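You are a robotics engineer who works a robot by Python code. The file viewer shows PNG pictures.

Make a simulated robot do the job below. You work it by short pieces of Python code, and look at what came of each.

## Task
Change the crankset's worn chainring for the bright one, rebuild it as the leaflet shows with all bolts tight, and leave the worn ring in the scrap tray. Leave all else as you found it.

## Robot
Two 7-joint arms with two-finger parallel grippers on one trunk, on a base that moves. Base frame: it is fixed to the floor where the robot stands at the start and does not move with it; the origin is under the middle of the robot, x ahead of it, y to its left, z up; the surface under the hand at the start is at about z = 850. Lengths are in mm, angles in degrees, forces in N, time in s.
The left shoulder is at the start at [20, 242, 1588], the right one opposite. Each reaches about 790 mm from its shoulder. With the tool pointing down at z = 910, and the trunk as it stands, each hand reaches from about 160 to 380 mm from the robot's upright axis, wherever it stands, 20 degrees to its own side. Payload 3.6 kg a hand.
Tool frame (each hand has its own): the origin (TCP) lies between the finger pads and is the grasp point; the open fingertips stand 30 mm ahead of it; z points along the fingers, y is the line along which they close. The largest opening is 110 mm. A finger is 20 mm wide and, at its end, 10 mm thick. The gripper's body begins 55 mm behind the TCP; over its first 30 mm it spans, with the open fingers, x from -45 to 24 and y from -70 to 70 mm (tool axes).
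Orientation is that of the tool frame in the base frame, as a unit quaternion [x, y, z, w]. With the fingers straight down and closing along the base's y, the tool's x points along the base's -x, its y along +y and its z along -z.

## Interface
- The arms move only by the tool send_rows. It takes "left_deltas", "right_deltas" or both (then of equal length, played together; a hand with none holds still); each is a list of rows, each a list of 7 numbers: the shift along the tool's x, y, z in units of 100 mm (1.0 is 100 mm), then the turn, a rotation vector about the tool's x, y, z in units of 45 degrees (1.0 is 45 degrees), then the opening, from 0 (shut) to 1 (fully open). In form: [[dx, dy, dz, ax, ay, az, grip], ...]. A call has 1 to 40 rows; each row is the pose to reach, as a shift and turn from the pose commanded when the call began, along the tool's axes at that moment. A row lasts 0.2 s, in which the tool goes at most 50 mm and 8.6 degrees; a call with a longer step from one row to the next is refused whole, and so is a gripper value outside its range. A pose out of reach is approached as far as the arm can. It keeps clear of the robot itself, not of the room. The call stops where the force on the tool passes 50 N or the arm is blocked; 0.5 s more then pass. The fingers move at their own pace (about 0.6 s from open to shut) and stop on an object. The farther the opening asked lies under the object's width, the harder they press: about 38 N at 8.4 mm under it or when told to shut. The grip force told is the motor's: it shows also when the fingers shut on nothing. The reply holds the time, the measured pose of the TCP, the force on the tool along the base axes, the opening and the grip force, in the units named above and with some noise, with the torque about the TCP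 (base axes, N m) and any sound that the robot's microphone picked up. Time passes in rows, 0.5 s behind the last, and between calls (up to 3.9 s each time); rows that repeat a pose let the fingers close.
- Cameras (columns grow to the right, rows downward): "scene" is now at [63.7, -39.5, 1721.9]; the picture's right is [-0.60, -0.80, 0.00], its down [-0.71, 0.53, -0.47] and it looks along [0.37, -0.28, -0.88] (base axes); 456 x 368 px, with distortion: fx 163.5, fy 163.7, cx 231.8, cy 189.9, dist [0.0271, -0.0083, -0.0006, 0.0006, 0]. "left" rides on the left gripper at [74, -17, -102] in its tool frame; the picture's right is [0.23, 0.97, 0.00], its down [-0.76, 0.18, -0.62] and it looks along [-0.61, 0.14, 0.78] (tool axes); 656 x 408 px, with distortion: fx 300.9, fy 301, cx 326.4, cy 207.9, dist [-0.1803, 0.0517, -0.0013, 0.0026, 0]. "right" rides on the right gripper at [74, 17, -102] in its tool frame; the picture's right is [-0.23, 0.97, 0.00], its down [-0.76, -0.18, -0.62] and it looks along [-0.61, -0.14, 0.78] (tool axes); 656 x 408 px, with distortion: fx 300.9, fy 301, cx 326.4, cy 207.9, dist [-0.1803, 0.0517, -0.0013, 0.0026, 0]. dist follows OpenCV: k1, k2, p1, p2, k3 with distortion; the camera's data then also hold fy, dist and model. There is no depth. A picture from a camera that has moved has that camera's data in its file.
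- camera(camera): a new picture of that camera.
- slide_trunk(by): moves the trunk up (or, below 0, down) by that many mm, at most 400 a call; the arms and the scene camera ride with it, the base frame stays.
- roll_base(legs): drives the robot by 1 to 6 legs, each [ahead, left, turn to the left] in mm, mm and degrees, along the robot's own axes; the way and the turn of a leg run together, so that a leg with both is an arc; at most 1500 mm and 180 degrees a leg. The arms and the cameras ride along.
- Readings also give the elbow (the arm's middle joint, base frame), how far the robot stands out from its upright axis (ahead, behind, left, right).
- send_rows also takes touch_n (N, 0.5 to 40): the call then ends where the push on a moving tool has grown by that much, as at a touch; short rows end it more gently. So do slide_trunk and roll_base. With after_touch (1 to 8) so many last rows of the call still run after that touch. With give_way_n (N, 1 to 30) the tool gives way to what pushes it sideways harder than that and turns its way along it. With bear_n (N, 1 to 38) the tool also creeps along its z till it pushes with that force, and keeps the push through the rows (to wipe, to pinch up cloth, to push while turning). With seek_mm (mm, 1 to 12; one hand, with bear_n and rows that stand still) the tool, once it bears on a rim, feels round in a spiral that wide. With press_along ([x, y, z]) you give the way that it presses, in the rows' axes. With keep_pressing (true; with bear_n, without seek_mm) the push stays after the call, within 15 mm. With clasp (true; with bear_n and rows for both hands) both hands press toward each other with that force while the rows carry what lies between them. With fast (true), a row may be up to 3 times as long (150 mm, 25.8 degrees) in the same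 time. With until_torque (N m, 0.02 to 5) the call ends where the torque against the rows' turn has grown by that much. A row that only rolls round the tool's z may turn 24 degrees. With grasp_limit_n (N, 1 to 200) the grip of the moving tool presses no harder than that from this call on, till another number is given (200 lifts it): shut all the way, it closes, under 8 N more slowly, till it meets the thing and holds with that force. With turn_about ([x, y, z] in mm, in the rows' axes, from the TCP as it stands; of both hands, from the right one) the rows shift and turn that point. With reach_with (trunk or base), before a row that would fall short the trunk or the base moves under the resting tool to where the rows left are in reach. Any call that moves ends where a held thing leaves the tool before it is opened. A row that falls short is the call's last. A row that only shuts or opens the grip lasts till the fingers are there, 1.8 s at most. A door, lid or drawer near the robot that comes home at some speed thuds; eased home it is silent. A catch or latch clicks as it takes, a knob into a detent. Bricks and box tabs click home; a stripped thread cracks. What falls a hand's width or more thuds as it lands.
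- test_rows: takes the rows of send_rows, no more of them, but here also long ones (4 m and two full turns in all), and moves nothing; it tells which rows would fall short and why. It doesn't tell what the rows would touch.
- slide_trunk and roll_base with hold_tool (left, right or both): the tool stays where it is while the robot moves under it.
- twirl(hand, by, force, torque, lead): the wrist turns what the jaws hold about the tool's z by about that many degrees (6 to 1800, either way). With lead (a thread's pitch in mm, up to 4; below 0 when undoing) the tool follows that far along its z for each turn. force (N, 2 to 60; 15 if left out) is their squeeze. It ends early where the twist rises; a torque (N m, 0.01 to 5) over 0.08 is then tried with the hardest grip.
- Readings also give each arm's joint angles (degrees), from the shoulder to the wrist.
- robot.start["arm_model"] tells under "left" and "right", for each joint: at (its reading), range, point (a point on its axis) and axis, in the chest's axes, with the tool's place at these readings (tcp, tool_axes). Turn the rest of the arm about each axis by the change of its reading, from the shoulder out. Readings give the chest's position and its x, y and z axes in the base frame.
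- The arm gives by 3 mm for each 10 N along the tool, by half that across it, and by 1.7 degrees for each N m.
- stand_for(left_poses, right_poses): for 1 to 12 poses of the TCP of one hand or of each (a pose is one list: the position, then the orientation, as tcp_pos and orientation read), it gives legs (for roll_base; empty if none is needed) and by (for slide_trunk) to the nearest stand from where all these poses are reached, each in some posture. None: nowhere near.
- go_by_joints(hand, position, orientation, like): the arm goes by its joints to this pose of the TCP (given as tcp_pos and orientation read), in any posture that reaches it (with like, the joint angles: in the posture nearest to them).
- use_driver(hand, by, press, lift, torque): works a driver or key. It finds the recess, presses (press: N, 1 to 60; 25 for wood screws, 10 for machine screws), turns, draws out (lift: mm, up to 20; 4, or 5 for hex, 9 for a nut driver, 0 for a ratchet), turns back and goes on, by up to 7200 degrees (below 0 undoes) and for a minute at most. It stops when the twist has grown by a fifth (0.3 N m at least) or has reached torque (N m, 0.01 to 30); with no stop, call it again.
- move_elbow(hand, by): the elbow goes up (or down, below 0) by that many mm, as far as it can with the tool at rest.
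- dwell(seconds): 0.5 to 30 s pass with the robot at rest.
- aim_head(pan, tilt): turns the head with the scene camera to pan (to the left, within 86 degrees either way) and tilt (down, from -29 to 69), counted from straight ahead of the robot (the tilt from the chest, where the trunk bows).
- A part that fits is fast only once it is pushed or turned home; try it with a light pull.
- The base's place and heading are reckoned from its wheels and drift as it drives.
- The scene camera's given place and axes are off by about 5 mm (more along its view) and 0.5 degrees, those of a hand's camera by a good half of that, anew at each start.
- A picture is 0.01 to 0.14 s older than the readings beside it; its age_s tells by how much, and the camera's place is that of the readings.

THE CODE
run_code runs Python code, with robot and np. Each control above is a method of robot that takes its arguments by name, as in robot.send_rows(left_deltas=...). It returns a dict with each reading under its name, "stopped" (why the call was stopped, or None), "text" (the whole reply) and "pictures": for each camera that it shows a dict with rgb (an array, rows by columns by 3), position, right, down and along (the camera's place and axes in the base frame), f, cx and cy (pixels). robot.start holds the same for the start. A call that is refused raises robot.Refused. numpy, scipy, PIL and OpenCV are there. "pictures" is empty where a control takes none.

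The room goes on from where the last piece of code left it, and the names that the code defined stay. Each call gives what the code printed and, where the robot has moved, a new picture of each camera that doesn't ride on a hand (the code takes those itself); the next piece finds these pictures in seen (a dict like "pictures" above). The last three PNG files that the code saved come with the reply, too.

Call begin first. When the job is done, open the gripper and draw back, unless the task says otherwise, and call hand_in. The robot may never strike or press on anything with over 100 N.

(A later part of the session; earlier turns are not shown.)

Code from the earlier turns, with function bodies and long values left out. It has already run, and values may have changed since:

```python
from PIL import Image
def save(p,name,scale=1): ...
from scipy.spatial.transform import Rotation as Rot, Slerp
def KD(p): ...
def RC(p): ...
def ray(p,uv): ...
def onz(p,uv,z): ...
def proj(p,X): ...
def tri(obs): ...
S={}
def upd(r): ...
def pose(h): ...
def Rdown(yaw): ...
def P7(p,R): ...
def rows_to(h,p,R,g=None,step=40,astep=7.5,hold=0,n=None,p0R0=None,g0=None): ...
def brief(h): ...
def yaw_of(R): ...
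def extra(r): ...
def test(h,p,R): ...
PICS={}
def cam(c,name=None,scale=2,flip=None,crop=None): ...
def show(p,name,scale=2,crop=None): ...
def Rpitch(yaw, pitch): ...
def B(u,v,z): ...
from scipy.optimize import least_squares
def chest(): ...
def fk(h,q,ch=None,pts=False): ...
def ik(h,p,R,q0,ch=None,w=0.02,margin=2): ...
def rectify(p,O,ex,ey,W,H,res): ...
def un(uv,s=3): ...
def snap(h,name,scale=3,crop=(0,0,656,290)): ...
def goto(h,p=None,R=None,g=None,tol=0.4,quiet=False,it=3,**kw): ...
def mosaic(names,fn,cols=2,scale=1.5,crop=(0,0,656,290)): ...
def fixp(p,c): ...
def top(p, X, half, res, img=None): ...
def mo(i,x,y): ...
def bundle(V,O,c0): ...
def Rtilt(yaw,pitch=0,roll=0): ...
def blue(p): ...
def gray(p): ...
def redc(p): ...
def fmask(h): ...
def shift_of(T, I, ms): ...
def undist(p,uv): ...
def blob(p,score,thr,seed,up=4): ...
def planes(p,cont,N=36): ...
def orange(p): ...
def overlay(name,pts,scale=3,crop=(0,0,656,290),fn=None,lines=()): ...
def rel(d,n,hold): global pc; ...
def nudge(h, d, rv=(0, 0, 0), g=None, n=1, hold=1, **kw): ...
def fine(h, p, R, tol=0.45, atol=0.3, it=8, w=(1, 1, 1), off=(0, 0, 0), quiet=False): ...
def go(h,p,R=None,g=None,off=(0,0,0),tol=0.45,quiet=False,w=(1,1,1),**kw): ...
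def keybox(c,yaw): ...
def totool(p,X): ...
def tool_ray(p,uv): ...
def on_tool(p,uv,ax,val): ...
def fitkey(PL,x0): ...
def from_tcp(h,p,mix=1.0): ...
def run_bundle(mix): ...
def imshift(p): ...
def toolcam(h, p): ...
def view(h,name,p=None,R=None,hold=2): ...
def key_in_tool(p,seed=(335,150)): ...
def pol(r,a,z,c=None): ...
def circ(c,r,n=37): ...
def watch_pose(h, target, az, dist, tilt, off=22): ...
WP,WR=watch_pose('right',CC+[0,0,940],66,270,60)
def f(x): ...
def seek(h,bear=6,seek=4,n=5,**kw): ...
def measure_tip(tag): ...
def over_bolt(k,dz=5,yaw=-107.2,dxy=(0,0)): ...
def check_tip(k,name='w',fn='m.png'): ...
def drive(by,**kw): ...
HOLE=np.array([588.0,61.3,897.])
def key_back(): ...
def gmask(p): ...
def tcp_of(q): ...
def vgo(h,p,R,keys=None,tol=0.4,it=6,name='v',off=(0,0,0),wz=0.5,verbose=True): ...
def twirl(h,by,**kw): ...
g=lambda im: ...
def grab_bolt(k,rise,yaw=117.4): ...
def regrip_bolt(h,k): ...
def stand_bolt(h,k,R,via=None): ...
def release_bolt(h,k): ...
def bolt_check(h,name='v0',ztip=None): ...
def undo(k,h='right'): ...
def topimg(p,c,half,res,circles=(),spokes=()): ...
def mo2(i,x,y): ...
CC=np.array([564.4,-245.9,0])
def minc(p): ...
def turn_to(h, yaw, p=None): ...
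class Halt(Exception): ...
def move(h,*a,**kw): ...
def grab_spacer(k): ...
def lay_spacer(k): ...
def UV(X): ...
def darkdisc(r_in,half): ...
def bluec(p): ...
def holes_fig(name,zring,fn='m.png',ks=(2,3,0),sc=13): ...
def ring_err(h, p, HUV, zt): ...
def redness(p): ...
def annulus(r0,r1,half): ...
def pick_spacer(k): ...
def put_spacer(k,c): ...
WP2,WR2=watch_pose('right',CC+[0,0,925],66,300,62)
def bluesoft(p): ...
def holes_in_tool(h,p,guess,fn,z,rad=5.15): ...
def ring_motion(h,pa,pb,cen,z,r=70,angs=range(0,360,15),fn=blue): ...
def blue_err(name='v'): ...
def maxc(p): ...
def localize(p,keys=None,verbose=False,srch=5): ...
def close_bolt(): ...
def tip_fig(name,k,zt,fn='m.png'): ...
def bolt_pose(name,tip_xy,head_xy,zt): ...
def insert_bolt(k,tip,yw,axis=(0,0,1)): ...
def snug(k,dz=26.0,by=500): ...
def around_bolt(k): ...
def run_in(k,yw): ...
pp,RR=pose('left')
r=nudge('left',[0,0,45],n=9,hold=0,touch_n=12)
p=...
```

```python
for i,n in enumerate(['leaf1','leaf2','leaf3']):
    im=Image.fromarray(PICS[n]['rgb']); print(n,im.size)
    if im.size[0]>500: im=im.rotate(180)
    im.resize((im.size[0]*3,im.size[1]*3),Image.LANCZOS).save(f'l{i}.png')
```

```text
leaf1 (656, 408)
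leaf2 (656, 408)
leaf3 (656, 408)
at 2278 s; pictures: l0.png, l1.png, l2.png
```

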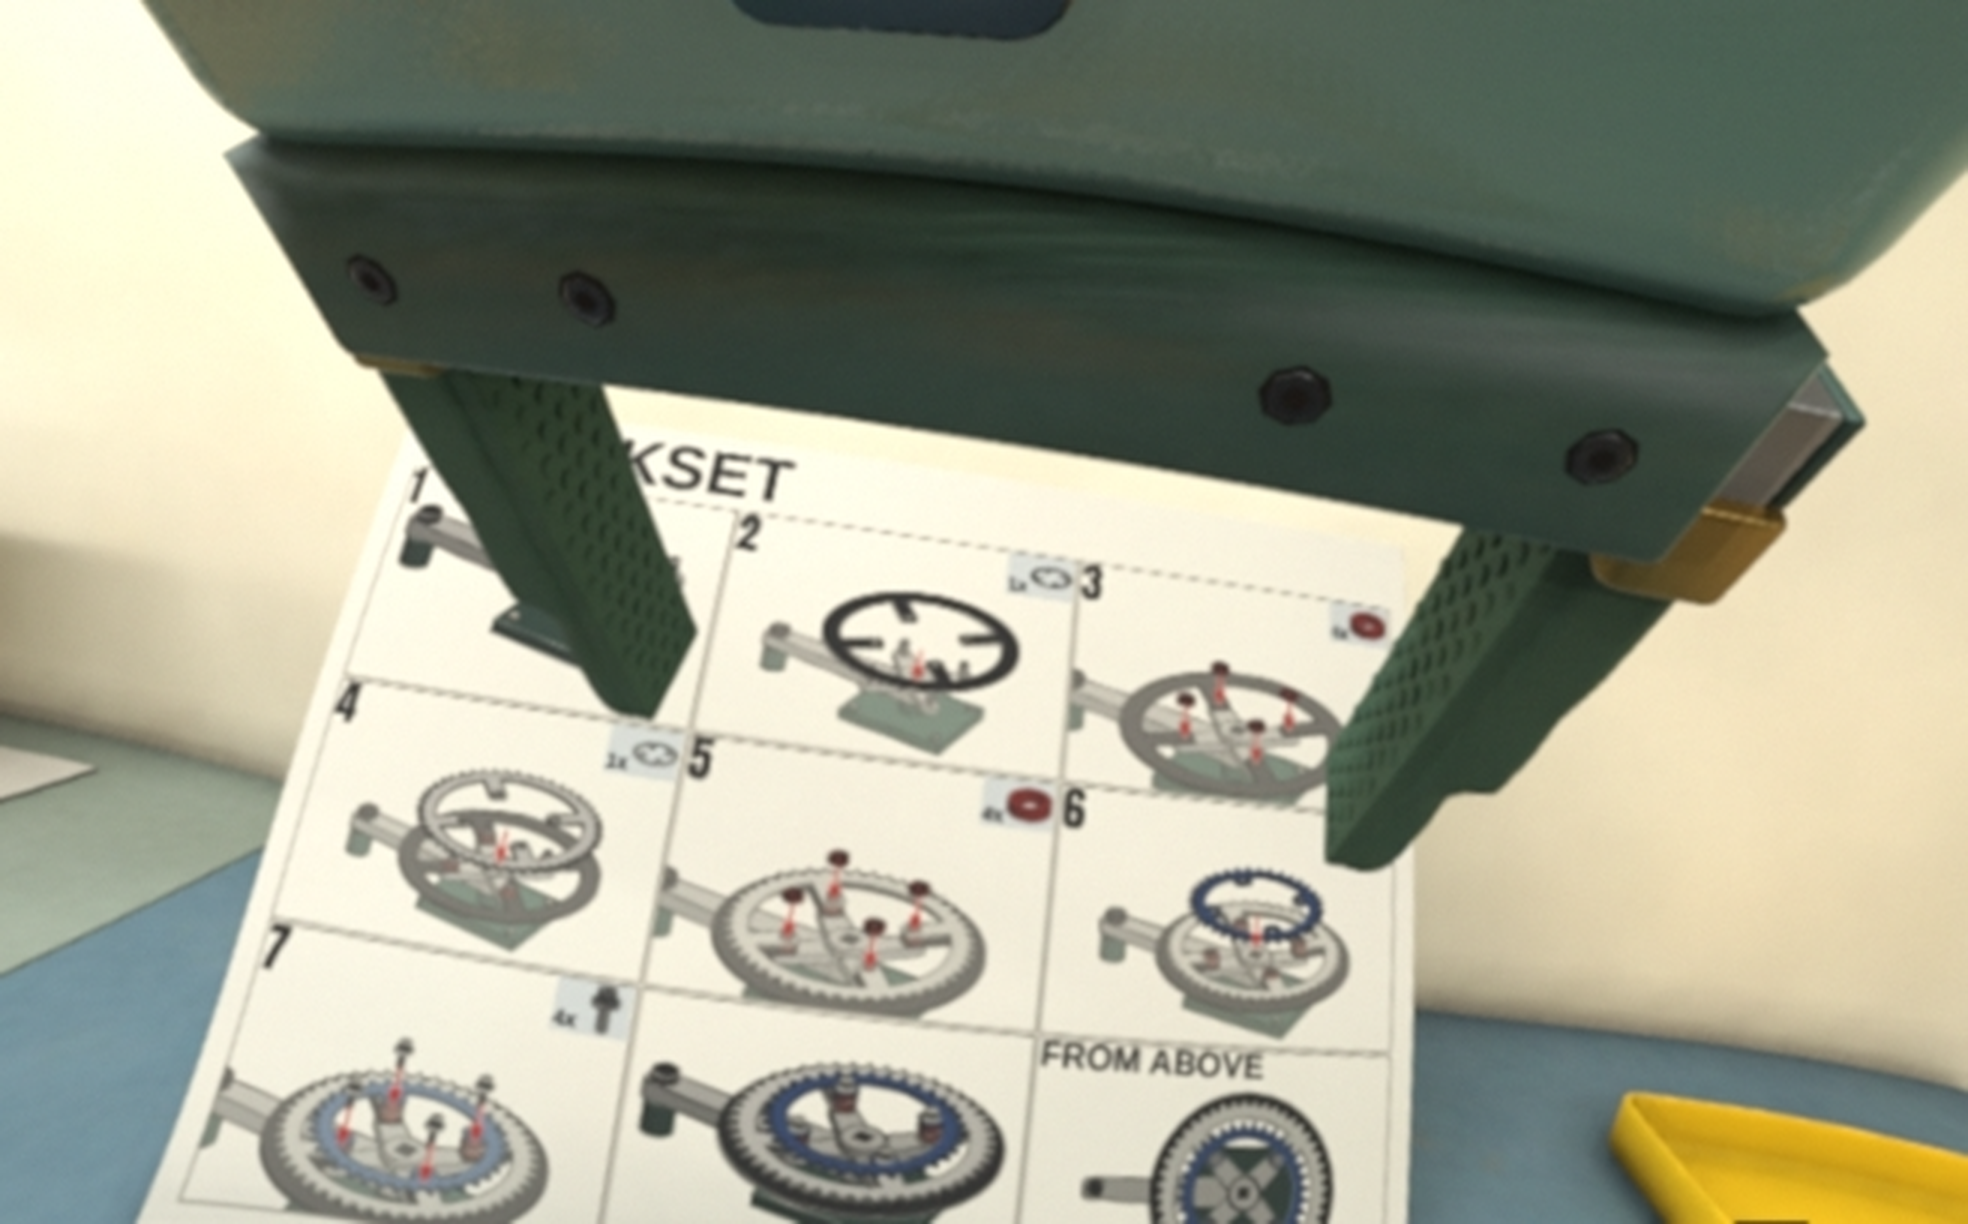

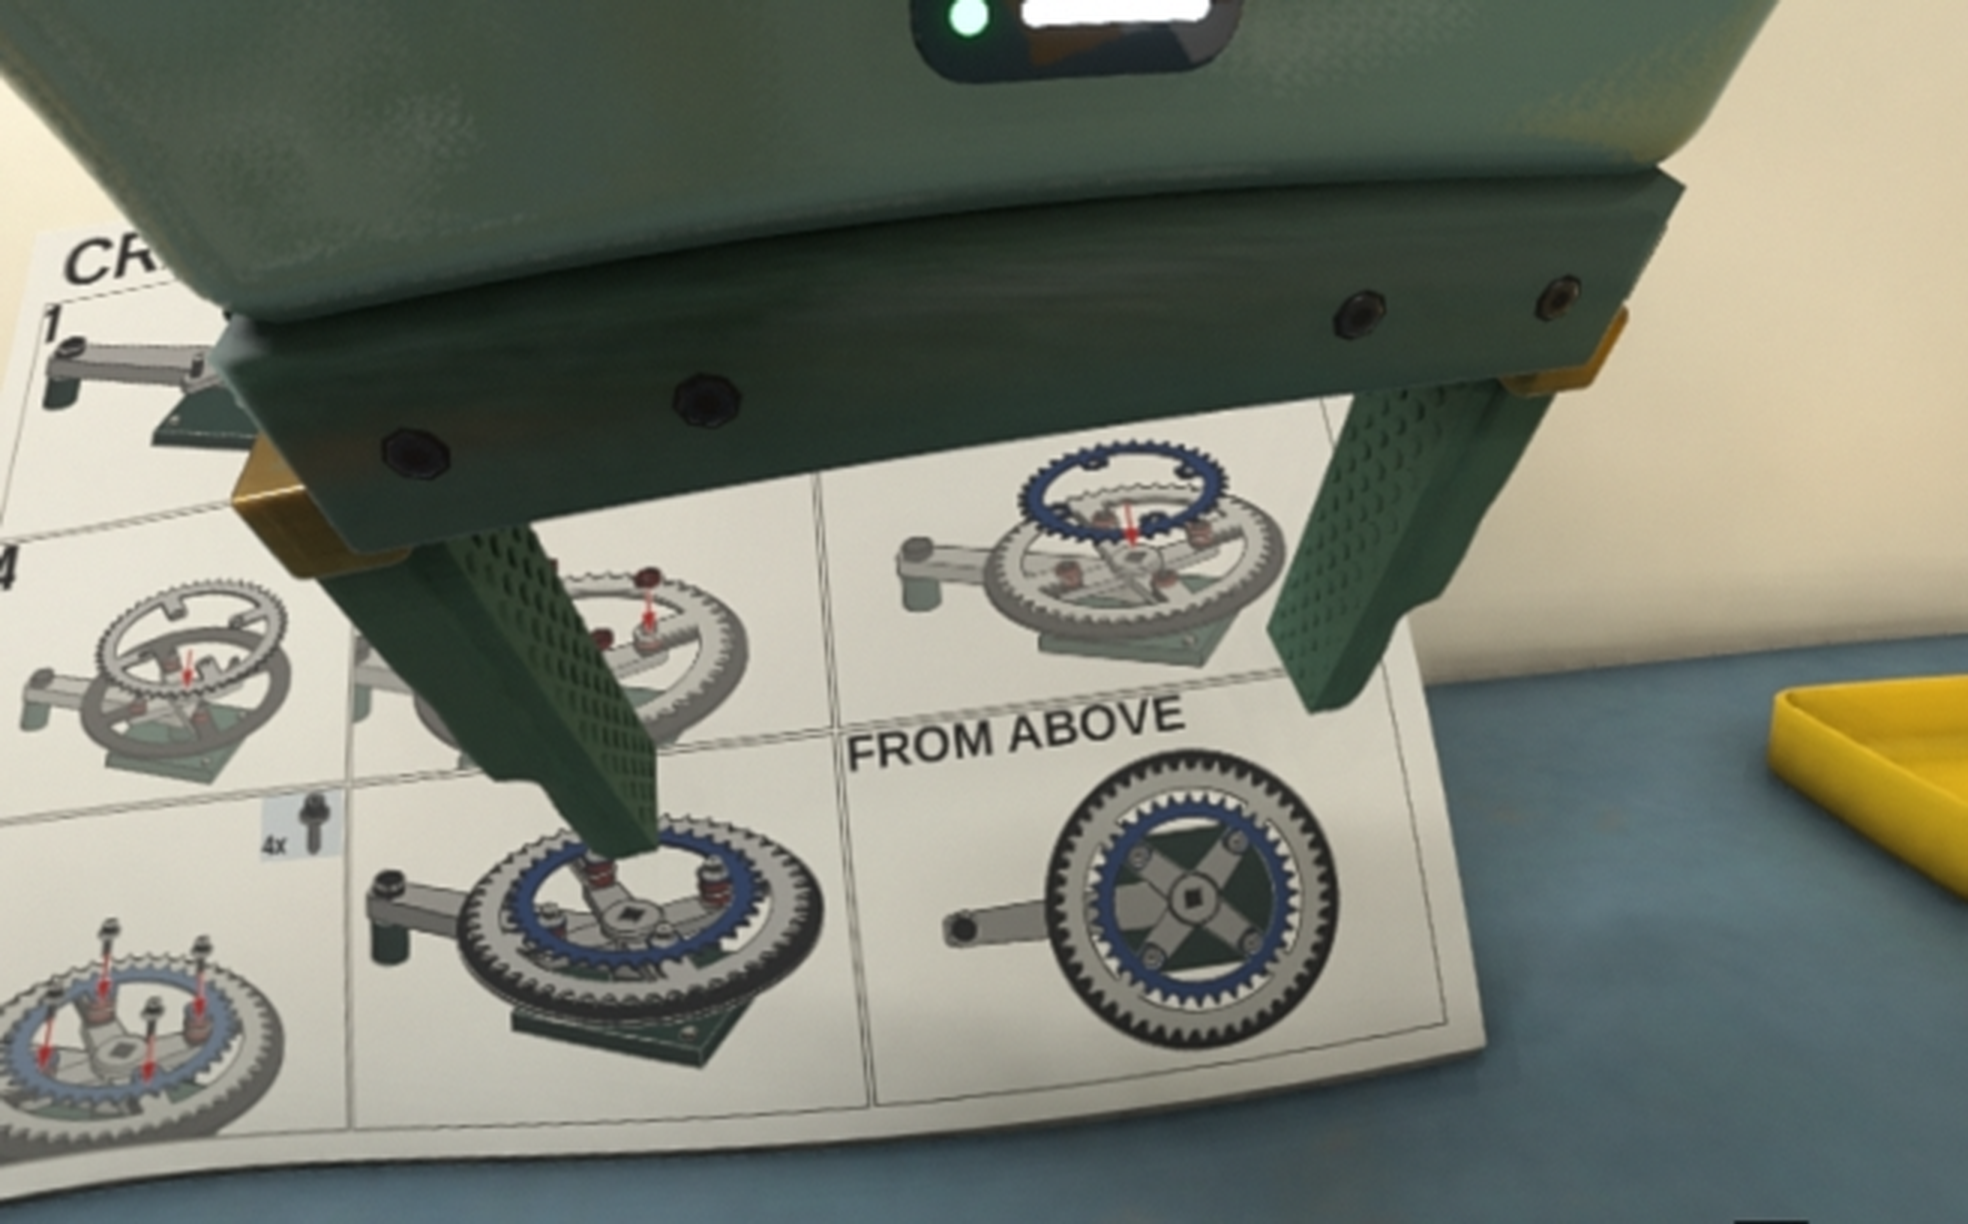

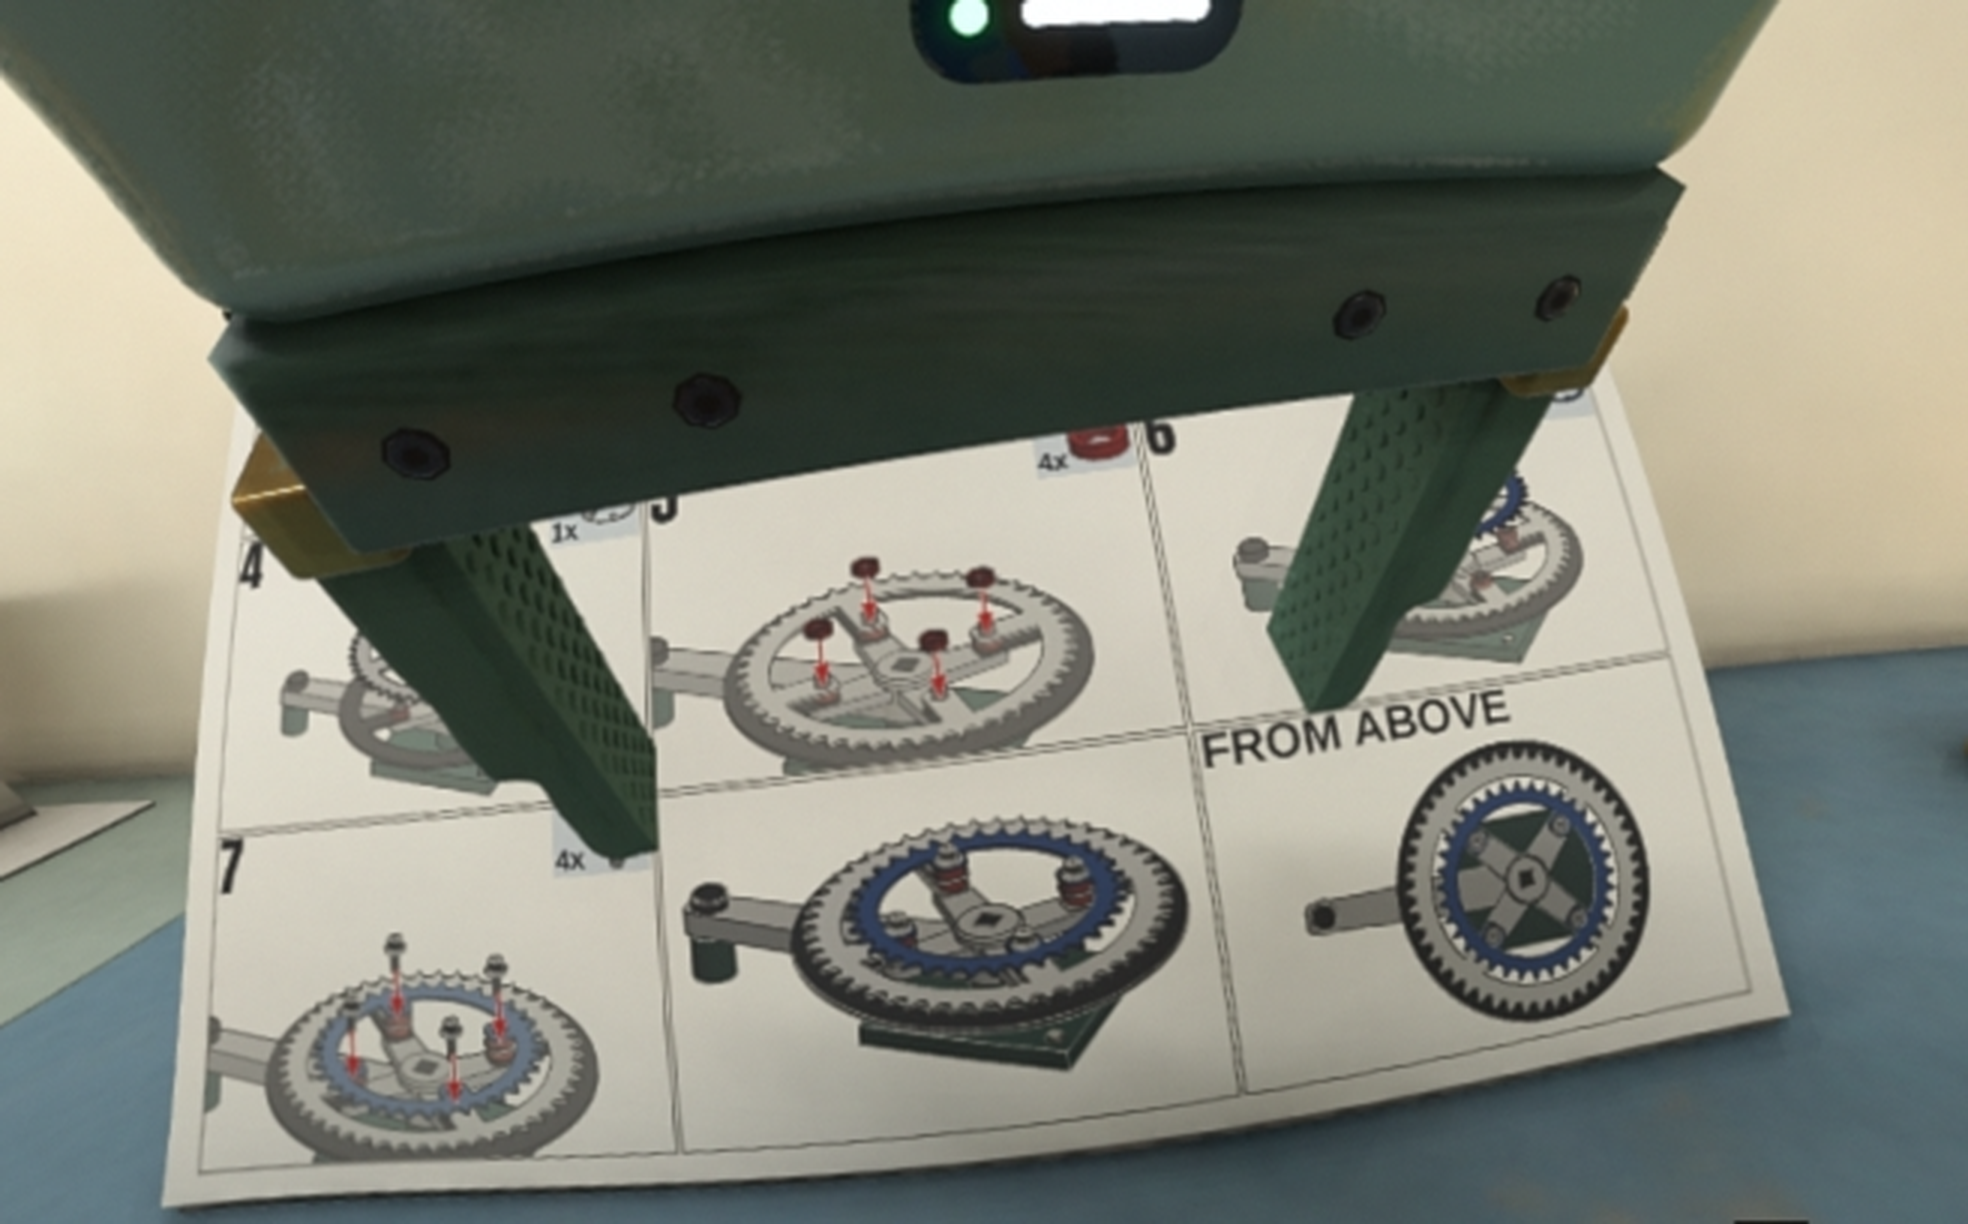

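```python
r=drive(360)
print(r['text'][-700:])
check_tip(0)
```

```text
34 s left: p=[ 610.7 -223.8 1029. ] zax=[0.002, 0.002, -1.0] yaw=-24.8 F=[0.3, 2.6, 1.5] T=[-0.06, 0.04, -0.11] gap=17.2 gf=37.7 stop=the twist has grown turned: 116.0 | stopped: the twist has grown
8, 105.1, -92.4, 88.5]
left_elbow: [563.1, 53.8, 1289.9]
right_tcp_pos: [522.5, -353.3, 1041.1]
right_orientation: [-0.557, 0.765, 0.187, 0.264]
right_wrist_force: [-0.3, 0.1, 0.3]
right_torque: [0.03, 0.01, 0.03]
right_finger_gap: 16.3
right_grasp_force: 0.1
right_joint angles: [32.1, 31.5, -39.2, 101.0, 99.9, -94.1, -20.8]
right_elbow: [216.6, -552.7, 1139.4]
trunk travel left (down, up): [-483.0, 280.0]
robot x, y, heading: [153.4, -123.3, -17.7]
stands out: [517.0, 320.0, 363.0, 466.0]
chest position: [167.6, -127.9, 1368.9]
chest axes: [[0.9504, -0.3092, -0.0338], [0.3094, 0.9509, -0.0002], [0.0323, -0.0102, 0.9994]]
head pan, tilt: [0.0, 54.9]
turned: 116.0
stopped: the twist has grown
at 2313 s; pictures: scene, m.png
```

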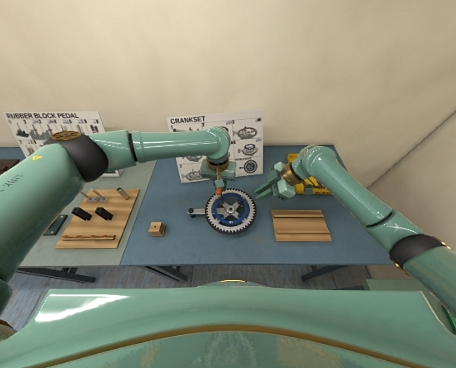

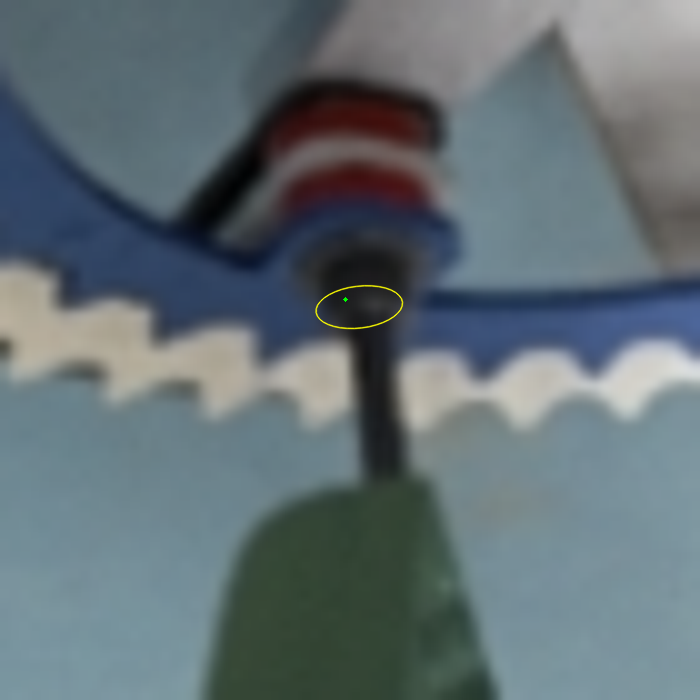

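```python
r=nudge('left',[0,0,22],n=8,hold=1); print(brief('left'))
print(key_in_tool(view('left','k')))
move('right',WP2+[-15,-35,10],WR2,quiet=True)
over_bolt(2,dz=5.5)
print(brief('left'))
check_tip(2)
```

```text
left: p=[ 610.7 -223.  1033.4] zax=[-0.002, 0.0, -1.0] yaw=-25.2 F=[2.0, 0.6, -5.8] T=[0.23, 0.08, -0.14] gap=17.1 gf=38.3 stop=stopped in row 9 (left hand): the force on the tool passed its limit at 85 N (the readings are from after the stop); the commanded pose is now the measured one
(array([ 2.41,  0.96, -2.58]), np.float64(0.3067732971101125))
fine 8 its e=[ 1.   -1.   -1.11] rv=[ 0.34 -0.46 -0.05]
left: p=[ 518.2 -268.2 1036.1] zax=[-0.008, -0.006, -1.0] yaw=-107.2 F=[-1.7, -1.3, 19.0] T=[-0.15, 0.18, -0.03] gap=17.2 gf=38.1 stop=None
at 2325 s; hardest force stop 85 N; pictures: scene, m.png
```

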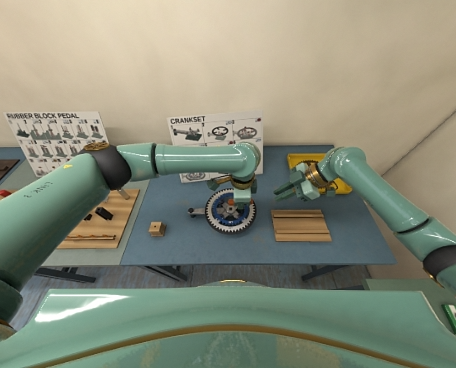

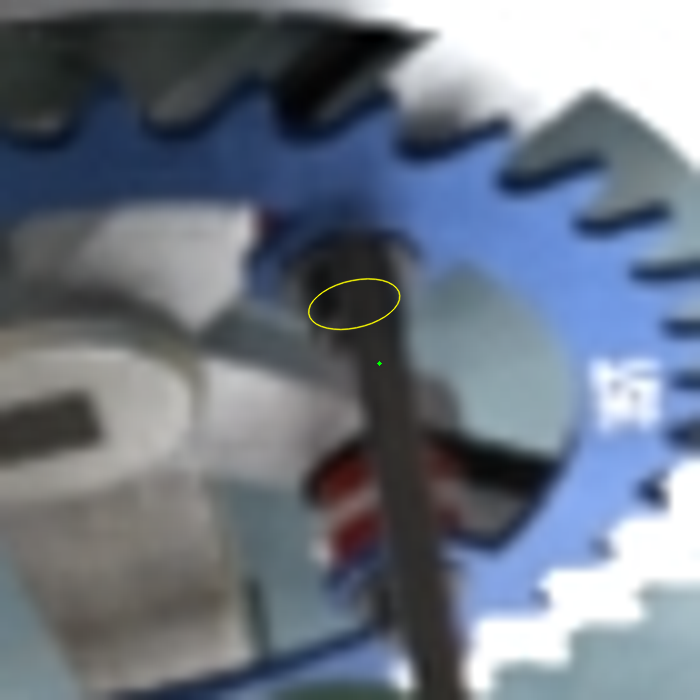

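```python
for i in range(5):
    r=nudge('left',[0,0,2.5],n=2,hold=2); print(brief('left'))
    if r['stopped'] or S['left_wrist_force'][2]<-4: break
p=view('left','k'); view('right','w')
mosaic(['k','w'],'a.png',cols=2,scale=1.5)
check_tip(2)
```

```text
left: p=[ 518.5 -268.4 1036.1] zax=[-0.009, -0.004, -1.0] yaw=-107.1 F=[-1.9, -1.0, 14.2] T=[-0.13, 0.32, -0.04] gap=17.2 gf=38.0 stop=None
left: p=[ 519.9 -270.4 1035.8] zax=[-0.012, -0.004, -1.0] yaw=-107.1 F=[-1.7, -1.0, 9.9] T=[-0.2, 0.32, -0.05] gap=17.2 gf=37.8 stop=None
left: p=[ 520.  -270.3 1035.8] zax=[-0.008, 0.001, -1.0] yaw=-107.0 F=[-0.7, -1.6, 2.5] T=[-0.15, 0.15, 0.02] gap=17.2 gf=38.1 stop=None
left: p=[ 519.6 -268.8 1037.4] zax=[-0.005, -0.004, -1.0] yaw=-107.1 F=[-0.6, -1.8, -1.0] T=[-0.19, 0.13, -0.04] gap=17.2 gf=38.1 stop=None
left: p=[ 519.3 -269.6 1038.2] zax=[-0.006, -0.005, -1.0] yaw=-107.1 F=[-1.8, -2.6, -1.8] T=[-0.31, 0.15, 0.01] gap=17.2 gf=37.9 stop=None
at 2329 s; pictures: scene, a.png, m.png
```

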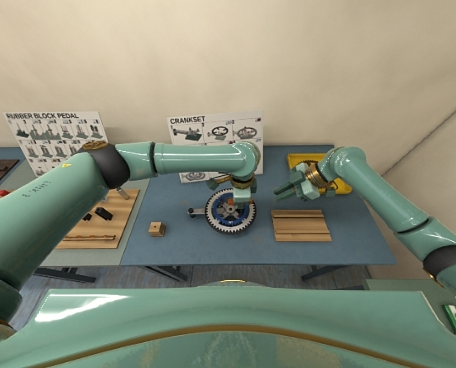

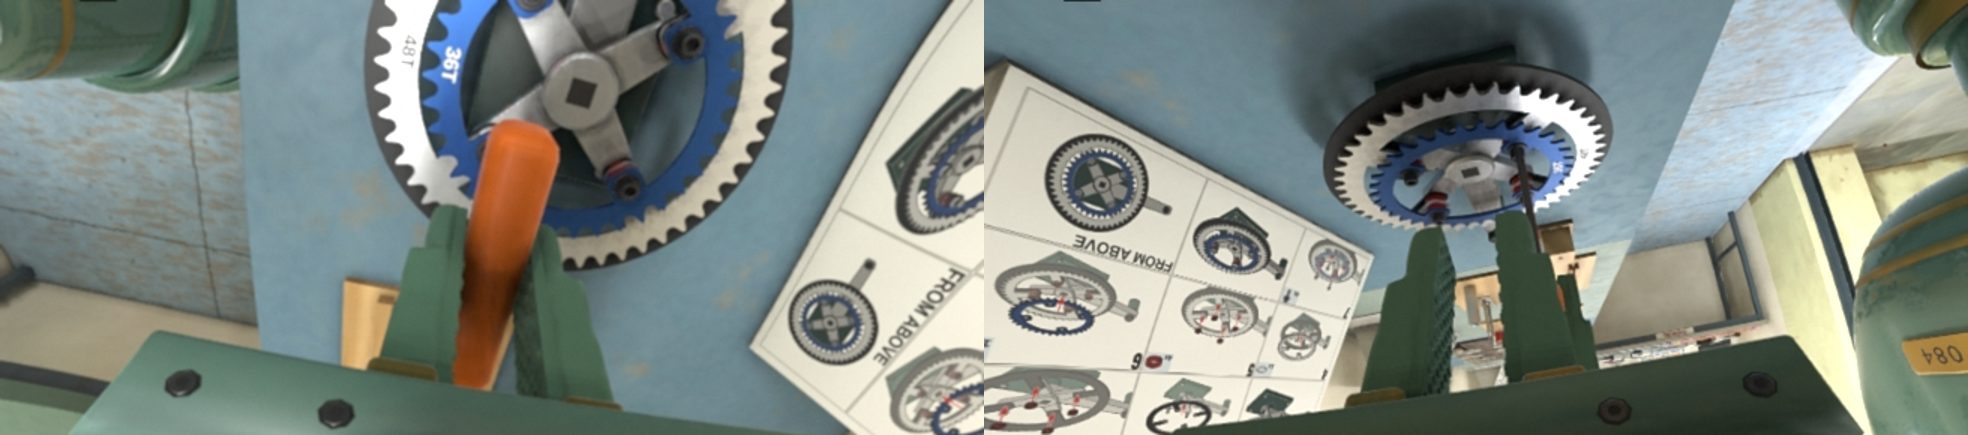

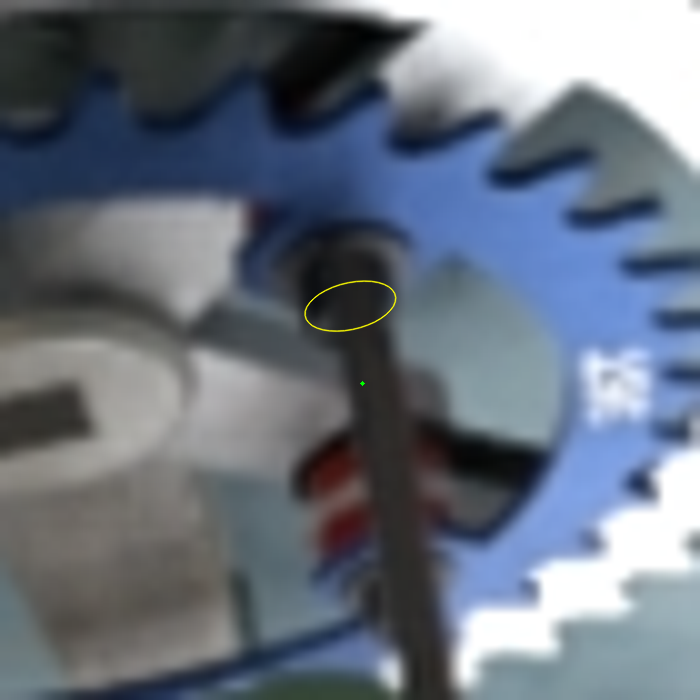

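```python
def Fm(h='left'):
    return np.array(S.get(h+'_mean force',S[h+'_wrist_force']),float)
def ease_up(dist,step=1.5,lim=6,h='left'):
    z0=pose(h)[0][2]
    for i in range(int(dist/step*2)+4):
        F=np.array(S[h+'_wrist_force'],float)
        lat=np.clip(F[:2]*0.3,-0.8,0.8)*(np.hypot(*F[:2])>1.2)
        r=nudge(h,[lat[0],lat[1],step],n=1,hold=2); print(brief(h))
        if r['stopped'] or S[h+'_wrist_force'][2]<-lim: return False
        if pose(h)[0][2]>z0+dist: return True
    return False
print(ease_up(10))
check_tip(2)
```

```text
left: p=[ 521.  -269.2 1039.6] zax=[-0.004, 0.002, -1.0] yaw=-107.0 F=[-1.2, -1.0, -0.8] T=[-0.14, 0.07, 0.01] gap=17.2 gf=37.8 stop=None
left: p=[ 518.7 -269.8 1042.5] zax=[0.001, 0.006, -1.0] yaw=-107.0 F=[-0.7, -0.1, -0.4] T=[-0.01, 0.01, 0.01] gap=17.2 gf=38.0 stop=None
left: p=[ 520.  -269.7 1044.6] zax=[-0.002, 0.006, -1.0] yaw=-107.0 F=[-0.8, 0.5, -0.9] T=[0.0, 0.01, 0.0] gap=17.2 gf=37.8 stop=None
left: p=[ 519.2 -269.2 1045.3] zax=[-0.002, 0.006, -1.0] yaw=-107.1 F=[-0.1, 0.3, -0.4] T=[-0.01, 0.02, 0.02] gap=17.2 gf=37.7 stop=None
left: p=[ 520.2 -267.8 1048.3] zax=[-0.002, 0.006, -1.0] yaw=-107.1 F=[0.4, -0.1, 0.1] T=[-0.01, -0.03, 0.03] gap=17.2 gf=38.0 stop=None
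True
at 2333 s; pictures: scene, m.png
```

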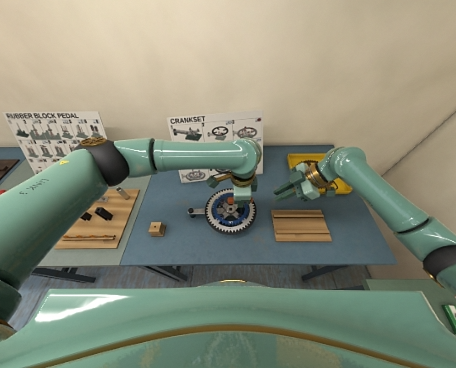

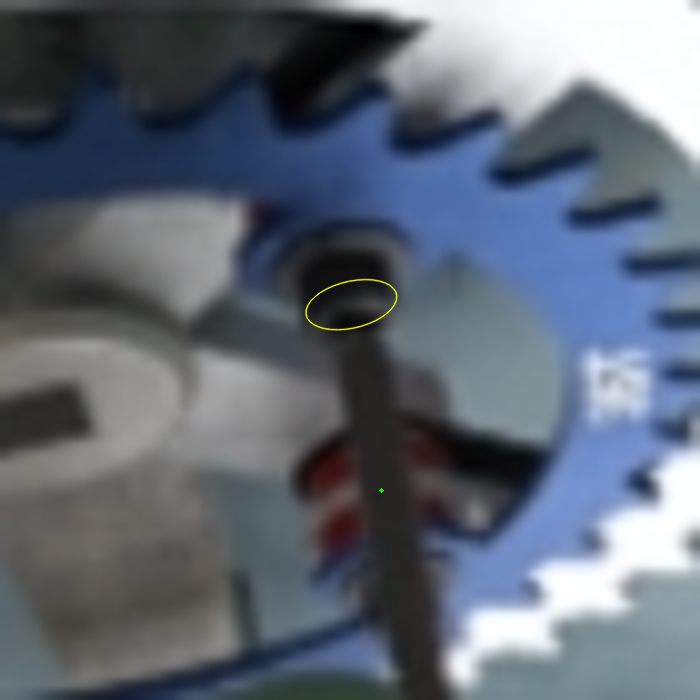

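```python
r=nudge('left',[0,0,40],n=10,hold=0,touch_n=4); print(brief('left'))
assert not r['stopped']
move('right',WP,WR,quiet=True)
def measure_tip2(tag,L0,zz):
    move('left',CC+[0,0,1090],Rtilt(-107.2),quiet=True)
    ims=[]
    for i,yw in enumerate((-30,-107.2,-190)):
        move('left',CC+[0,0,zz],Rtilt(yw),quiet=True,hold=2); n=f'{tag}{i}'
        view('right',n); PICS[n]['L']=pose('left')
        tp,tR=PICS[n]['L']; L=[np.array([tp+tR.apply([0,0,z]) for z in np.linspace(10,L0,11)])]
        ims.append(overlay(n,[tp+tR.apply([0,0,z]) for z in (L0-10,L0-5,L0+5)],7,(300,105,370,245),lines=L))
    move('left',CC+[0,0,1090],Rtilt(-107.2),quiet=True)
    Image.fromarray(np.hstack(ims)).save('m.png')
measure_tip2('mu',120,1062)
print(brief('left'))
```

```text
left: p=[ 518.7 -268.6 1086.3] zax=[-0.002, 0.006, -1.0] yaw=-107.0 F=[0.0, 0.1, -1.5] T=[-0.02, 0.01, 0.0] gap=17.2 gf=38.0 stop=None
left: p=[ 562.6 -245.  1089.9] zax=[-0.003, 0.0, -1.0] yaw=-107.0 F=[-0.4, -0.6, 0.2] T=[-0.03, 0.02, 0.0] gap=17.2 gf=37.8 stop=None
at 2348 s; pictures: scene, m.png
```

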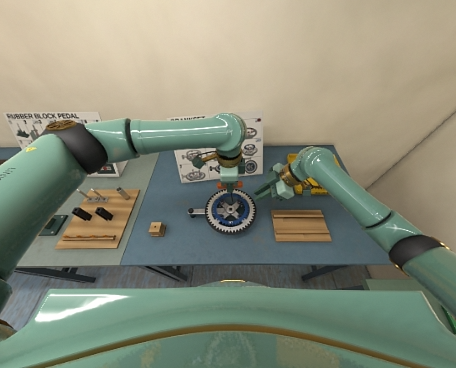

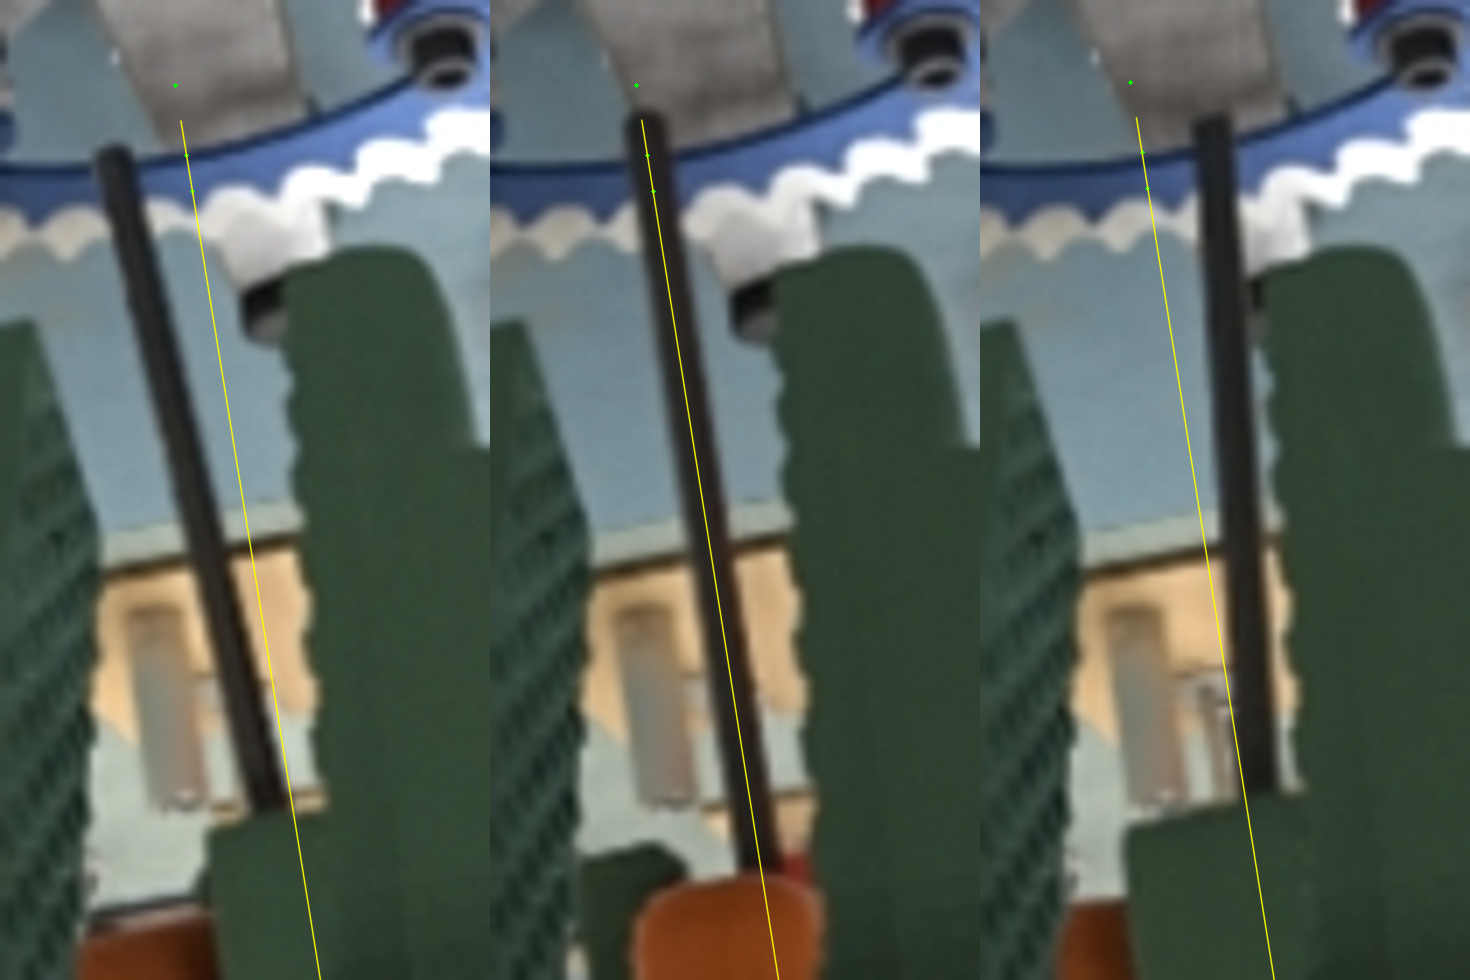

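```python
def px(u,v): return np.array([300+(u+0.5)/7-0.5,105+(v+0.5)/7-0.5])
obs=[((114,155),(268,805)),((157,122),(267,865)),((233,122),(275,788))]
def f(x):
    res=[]
    for i,(a,b) in enumerate(obs):
        p=PICS[f'mu{i}']; tp,tR=p['L']
        t=np.array(x[:3]); d=np.array([x[3],x[4],1.0])
        ua=proj(p,tp+tR.apply(t))[0]; ub=proj(p,tp+tR.apply(t-80*d))[0]
        res+=list(ua-px(*a))
        n=(ub-ua)/np.linalg.norm(ub-ua); q=px(*b)-ua
        res.append(n[0]*q[1]-n[1]*q[0])
    return np.array(res)
s=least_squares(f,[0,0,118,0,0]); print(s.x.round(3),s.fun.round(2))
KT=s.x[:3].copy(); KAX=np.array([s.x[3],s.x[4],1.0]); KAX/=np.linalg.norm(KAX)
print(np.degrees(np.arctan(s.x[3:])), KT-105.7*KAX)
```

```text
[ -8.83  -1.13 115.67  -0.08  -0.02] [ 0.04 -0.08  0.81 -0.82 -1.07 -0.27 -0.26  1.35  0.8 ]
[-4.75 -0.97] [-0.09  0.65 10.34]
at 2348 s; pictures: none, as the robot has not moved
```

```python
RK=Rtilt(-107.2)*Rot.align_vectors([[0,0,1]],[KAX])[0]
print(RK.apply(KAX))
move('left',[HOLE[0],HOLE[1],1095],Rtilt(-107.2),quiet=True)
move('left',HOLE+[0,0,50]-RK.apply(KT),RK,quiet=True)
r=move('left',HOLE+[0,0,12]-RK.apply(KT),RK,quiet=True,touch_n=3,step=8); print(brief('left'))
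assert not r['stopped']
fine('left',HOLE+[-1,0,10],RK,tol=0.9,off=KT,it=4)
r=nudge('left',[0,0,-18],n=12,hold=0,touch_n=3); print(brief('left'))
tp,tR=pose('left'); print('tip rel. hole',tp+tR.apply(KT)-HOLE)
```

```text
[ 0. -0. -1.]
left: p=[ 588.6   61.7 1024.8] zax=[0.042, 0.074, -0.996] yaw=-107.0 F=[-1.2, -0.4, 0.0] T=[-0.02, -0.01, 0.03] gap=17.1 gf=38.1 stop=None
fine 4 its e=[1.36 1.46 0.8 ] rv=[ 0.07 -0.13 -0.12]
left: p=[ 586.7   60.9 1004.3] zax=[0.038, 0.073, -0.997] yaw=-107.1 F=[-0.4, -0.2, 0.2] T=[-0.07, 0.02, -0.02] gap=17.1 gf=37.7 stop=None
tip rel. hole [-0.56 -0.06 -8.7 ]
at 2358 s; pictures: scene
```

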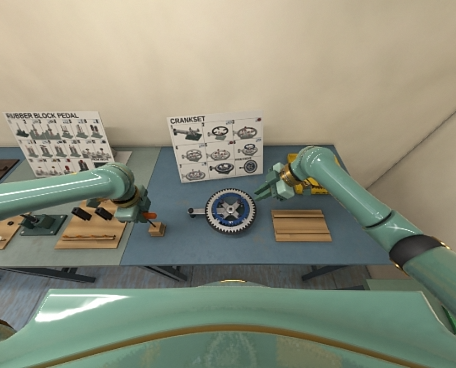

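```python
r=nudge('left',[0,0,-34],n=20,hold=0,touch_n=3); print(brief('left'))
tp,tR=pose('left'); t=tp+tR.apply(KT); print('tip',t)
view('left','k'); mosaic(['k'],'a.png',cols=1,scale=2)
```

```text
left: p=[585.9  60.9 977.7] zax=[0.038, 0.073, -0.997] yaw=-107.1 F=[-0.5, 0.4, -0.7] T=[-0.01, 0.0, -0.01] gap=17.1 gf=38.1 stop=stopped in row 19 (left hand): the force on the tool changed by as much as was asked; the commanded pose now lies on the row's line, as far along as the tool got
tip [586.64  61.24 861.7 ]
at 2362 s; pictures: scene, a.png
```

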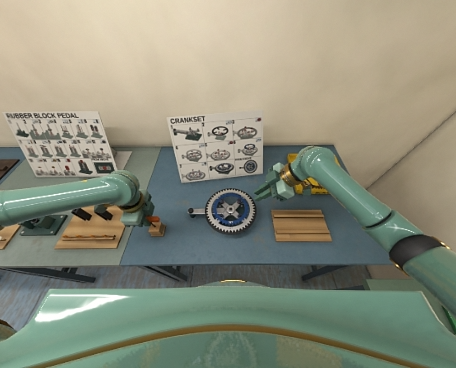

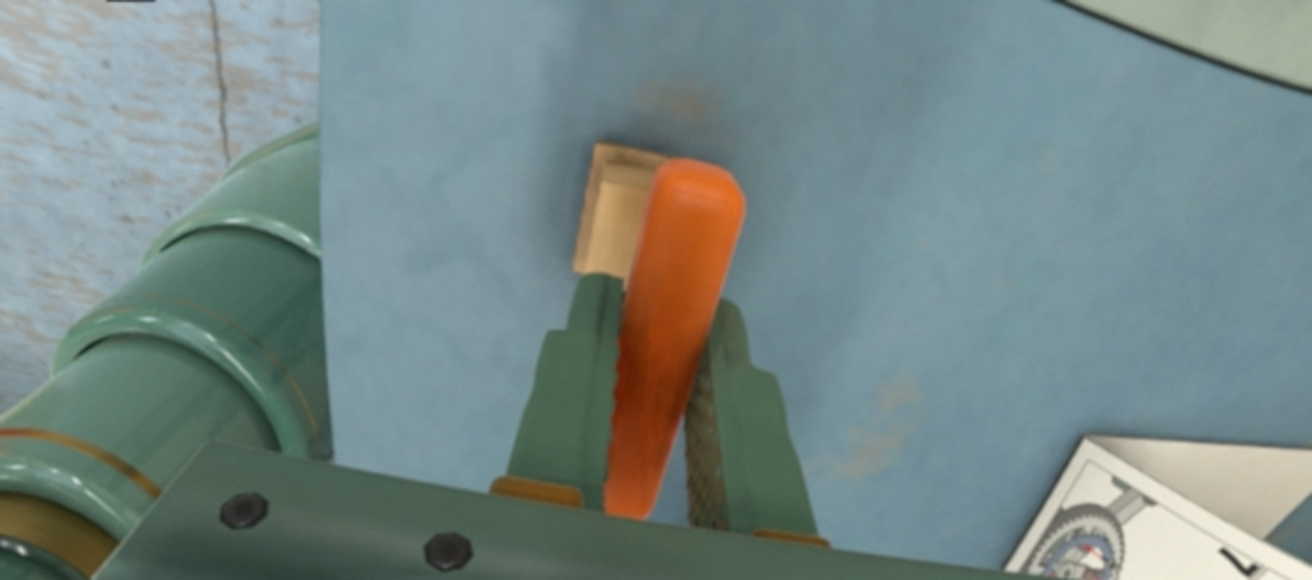

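```python
nudge('left',[0,0,-0.5],n=1,hold=0)
nudge('left',[0,0,0],g=0.2,hold=2)
nudge('left',[0,0,0],g=0.45,hold=3); print(brief('left'))
KP=np.array([586.4,60.9,966.3])
r=move('left',KP,Rtilt(-107.2),step=4,touch_n=3,quiet=True)
fine('left',KP,Rtilt(-107.2),tol=0.8,it=5); print(brief('left'))
p=view('left','k'); print(key_in_tool(p))
```

```text
left: p=[584.8  60.5 976.1] zax=[0.038, 0.073, -0.997] yaw=-107.1 F=[-0.2, -0.2, -0.5] T=[0.01, 0.04, -0.01] gap=49.4 gf=0.2 stop=None
fine 5 its e=[ 0.7  0.1 -0.3] rv=[-0.02 -0.16  0.37]
left: p=[585.7  60.8 966.6] zax=[-0.003, 0.0, -1.0] yaw=-107.6 F=[1.2, -0.2, 0.2] T=[0.0, -0.02, 0.01] gap=49.4 gf=0.1 stop=None
(array([ 0.8 ,  3.01, -1.26]), np.float64(0.10203040377574336))
at 2369 s; pictures: scene
```

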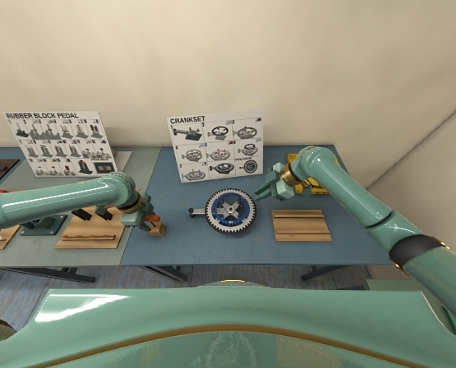

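```python
pp,RR=pose('left')
nudge('left',RR.apply([-0.9,1.0,0]),n=2,hold=2)
print(key_in_tool(view('left','k')))
nudge('left',[0,0,0],g=0.25,hold=3)
nudge('left',[0,0,0],g=0,hold=6,grasp_limit_n=200); print(brief('left'))
print(key_in_tool(view('left','k')))
r=nudge('left',[0,0,45],n=12,hold=0,touch_n=8); print(brief('left'))
assert not r['stopped']
nudge('left',[0,0,70],n=5,hold=1); print(brief('left'))
print(key_in_tool(view('left','k')))
measure_tip2('mu',106,1048)
```

```text
(array([ 1.8 ,  2.63, -1.41]), np.float64(0.09493812202336727))
left: p=[587.3  60.1 965.8] zax=[-0.002, -0.001, -1.0] yaw=-107.6 F=[0.2, -0.2, 0.6] T=[-0.02, -0.04, -0.04] gap=17.3 gf=38.2 stop=None
(array([ 1.98,  0.78, -2.41]), np.float64(0.04978003949272118))
left: p=[ 587.8   58.3 1011.3] zax=[-0.002, -0.001, -1.0] yaw=-107.6 F=[0.0, 0.9, 0.0] T=[0.02, 0.02, 0.03] gap=17.3 gf=38.3 stop=None
left: p=[ 587.5   60.3 1080.9] zax=[-0.004, -0.001, -1.0] yaw=-107.7 F=[0.1, 0.4, -0.4] T=[0.01, 0.0, -0.01] gap=17.3 gf=38.0 stop=None
(array([ 1.74,  0.99, -2.62]), np.float64(0.16350829214851714))
at 2391 s; pictures: scene, m.png
```

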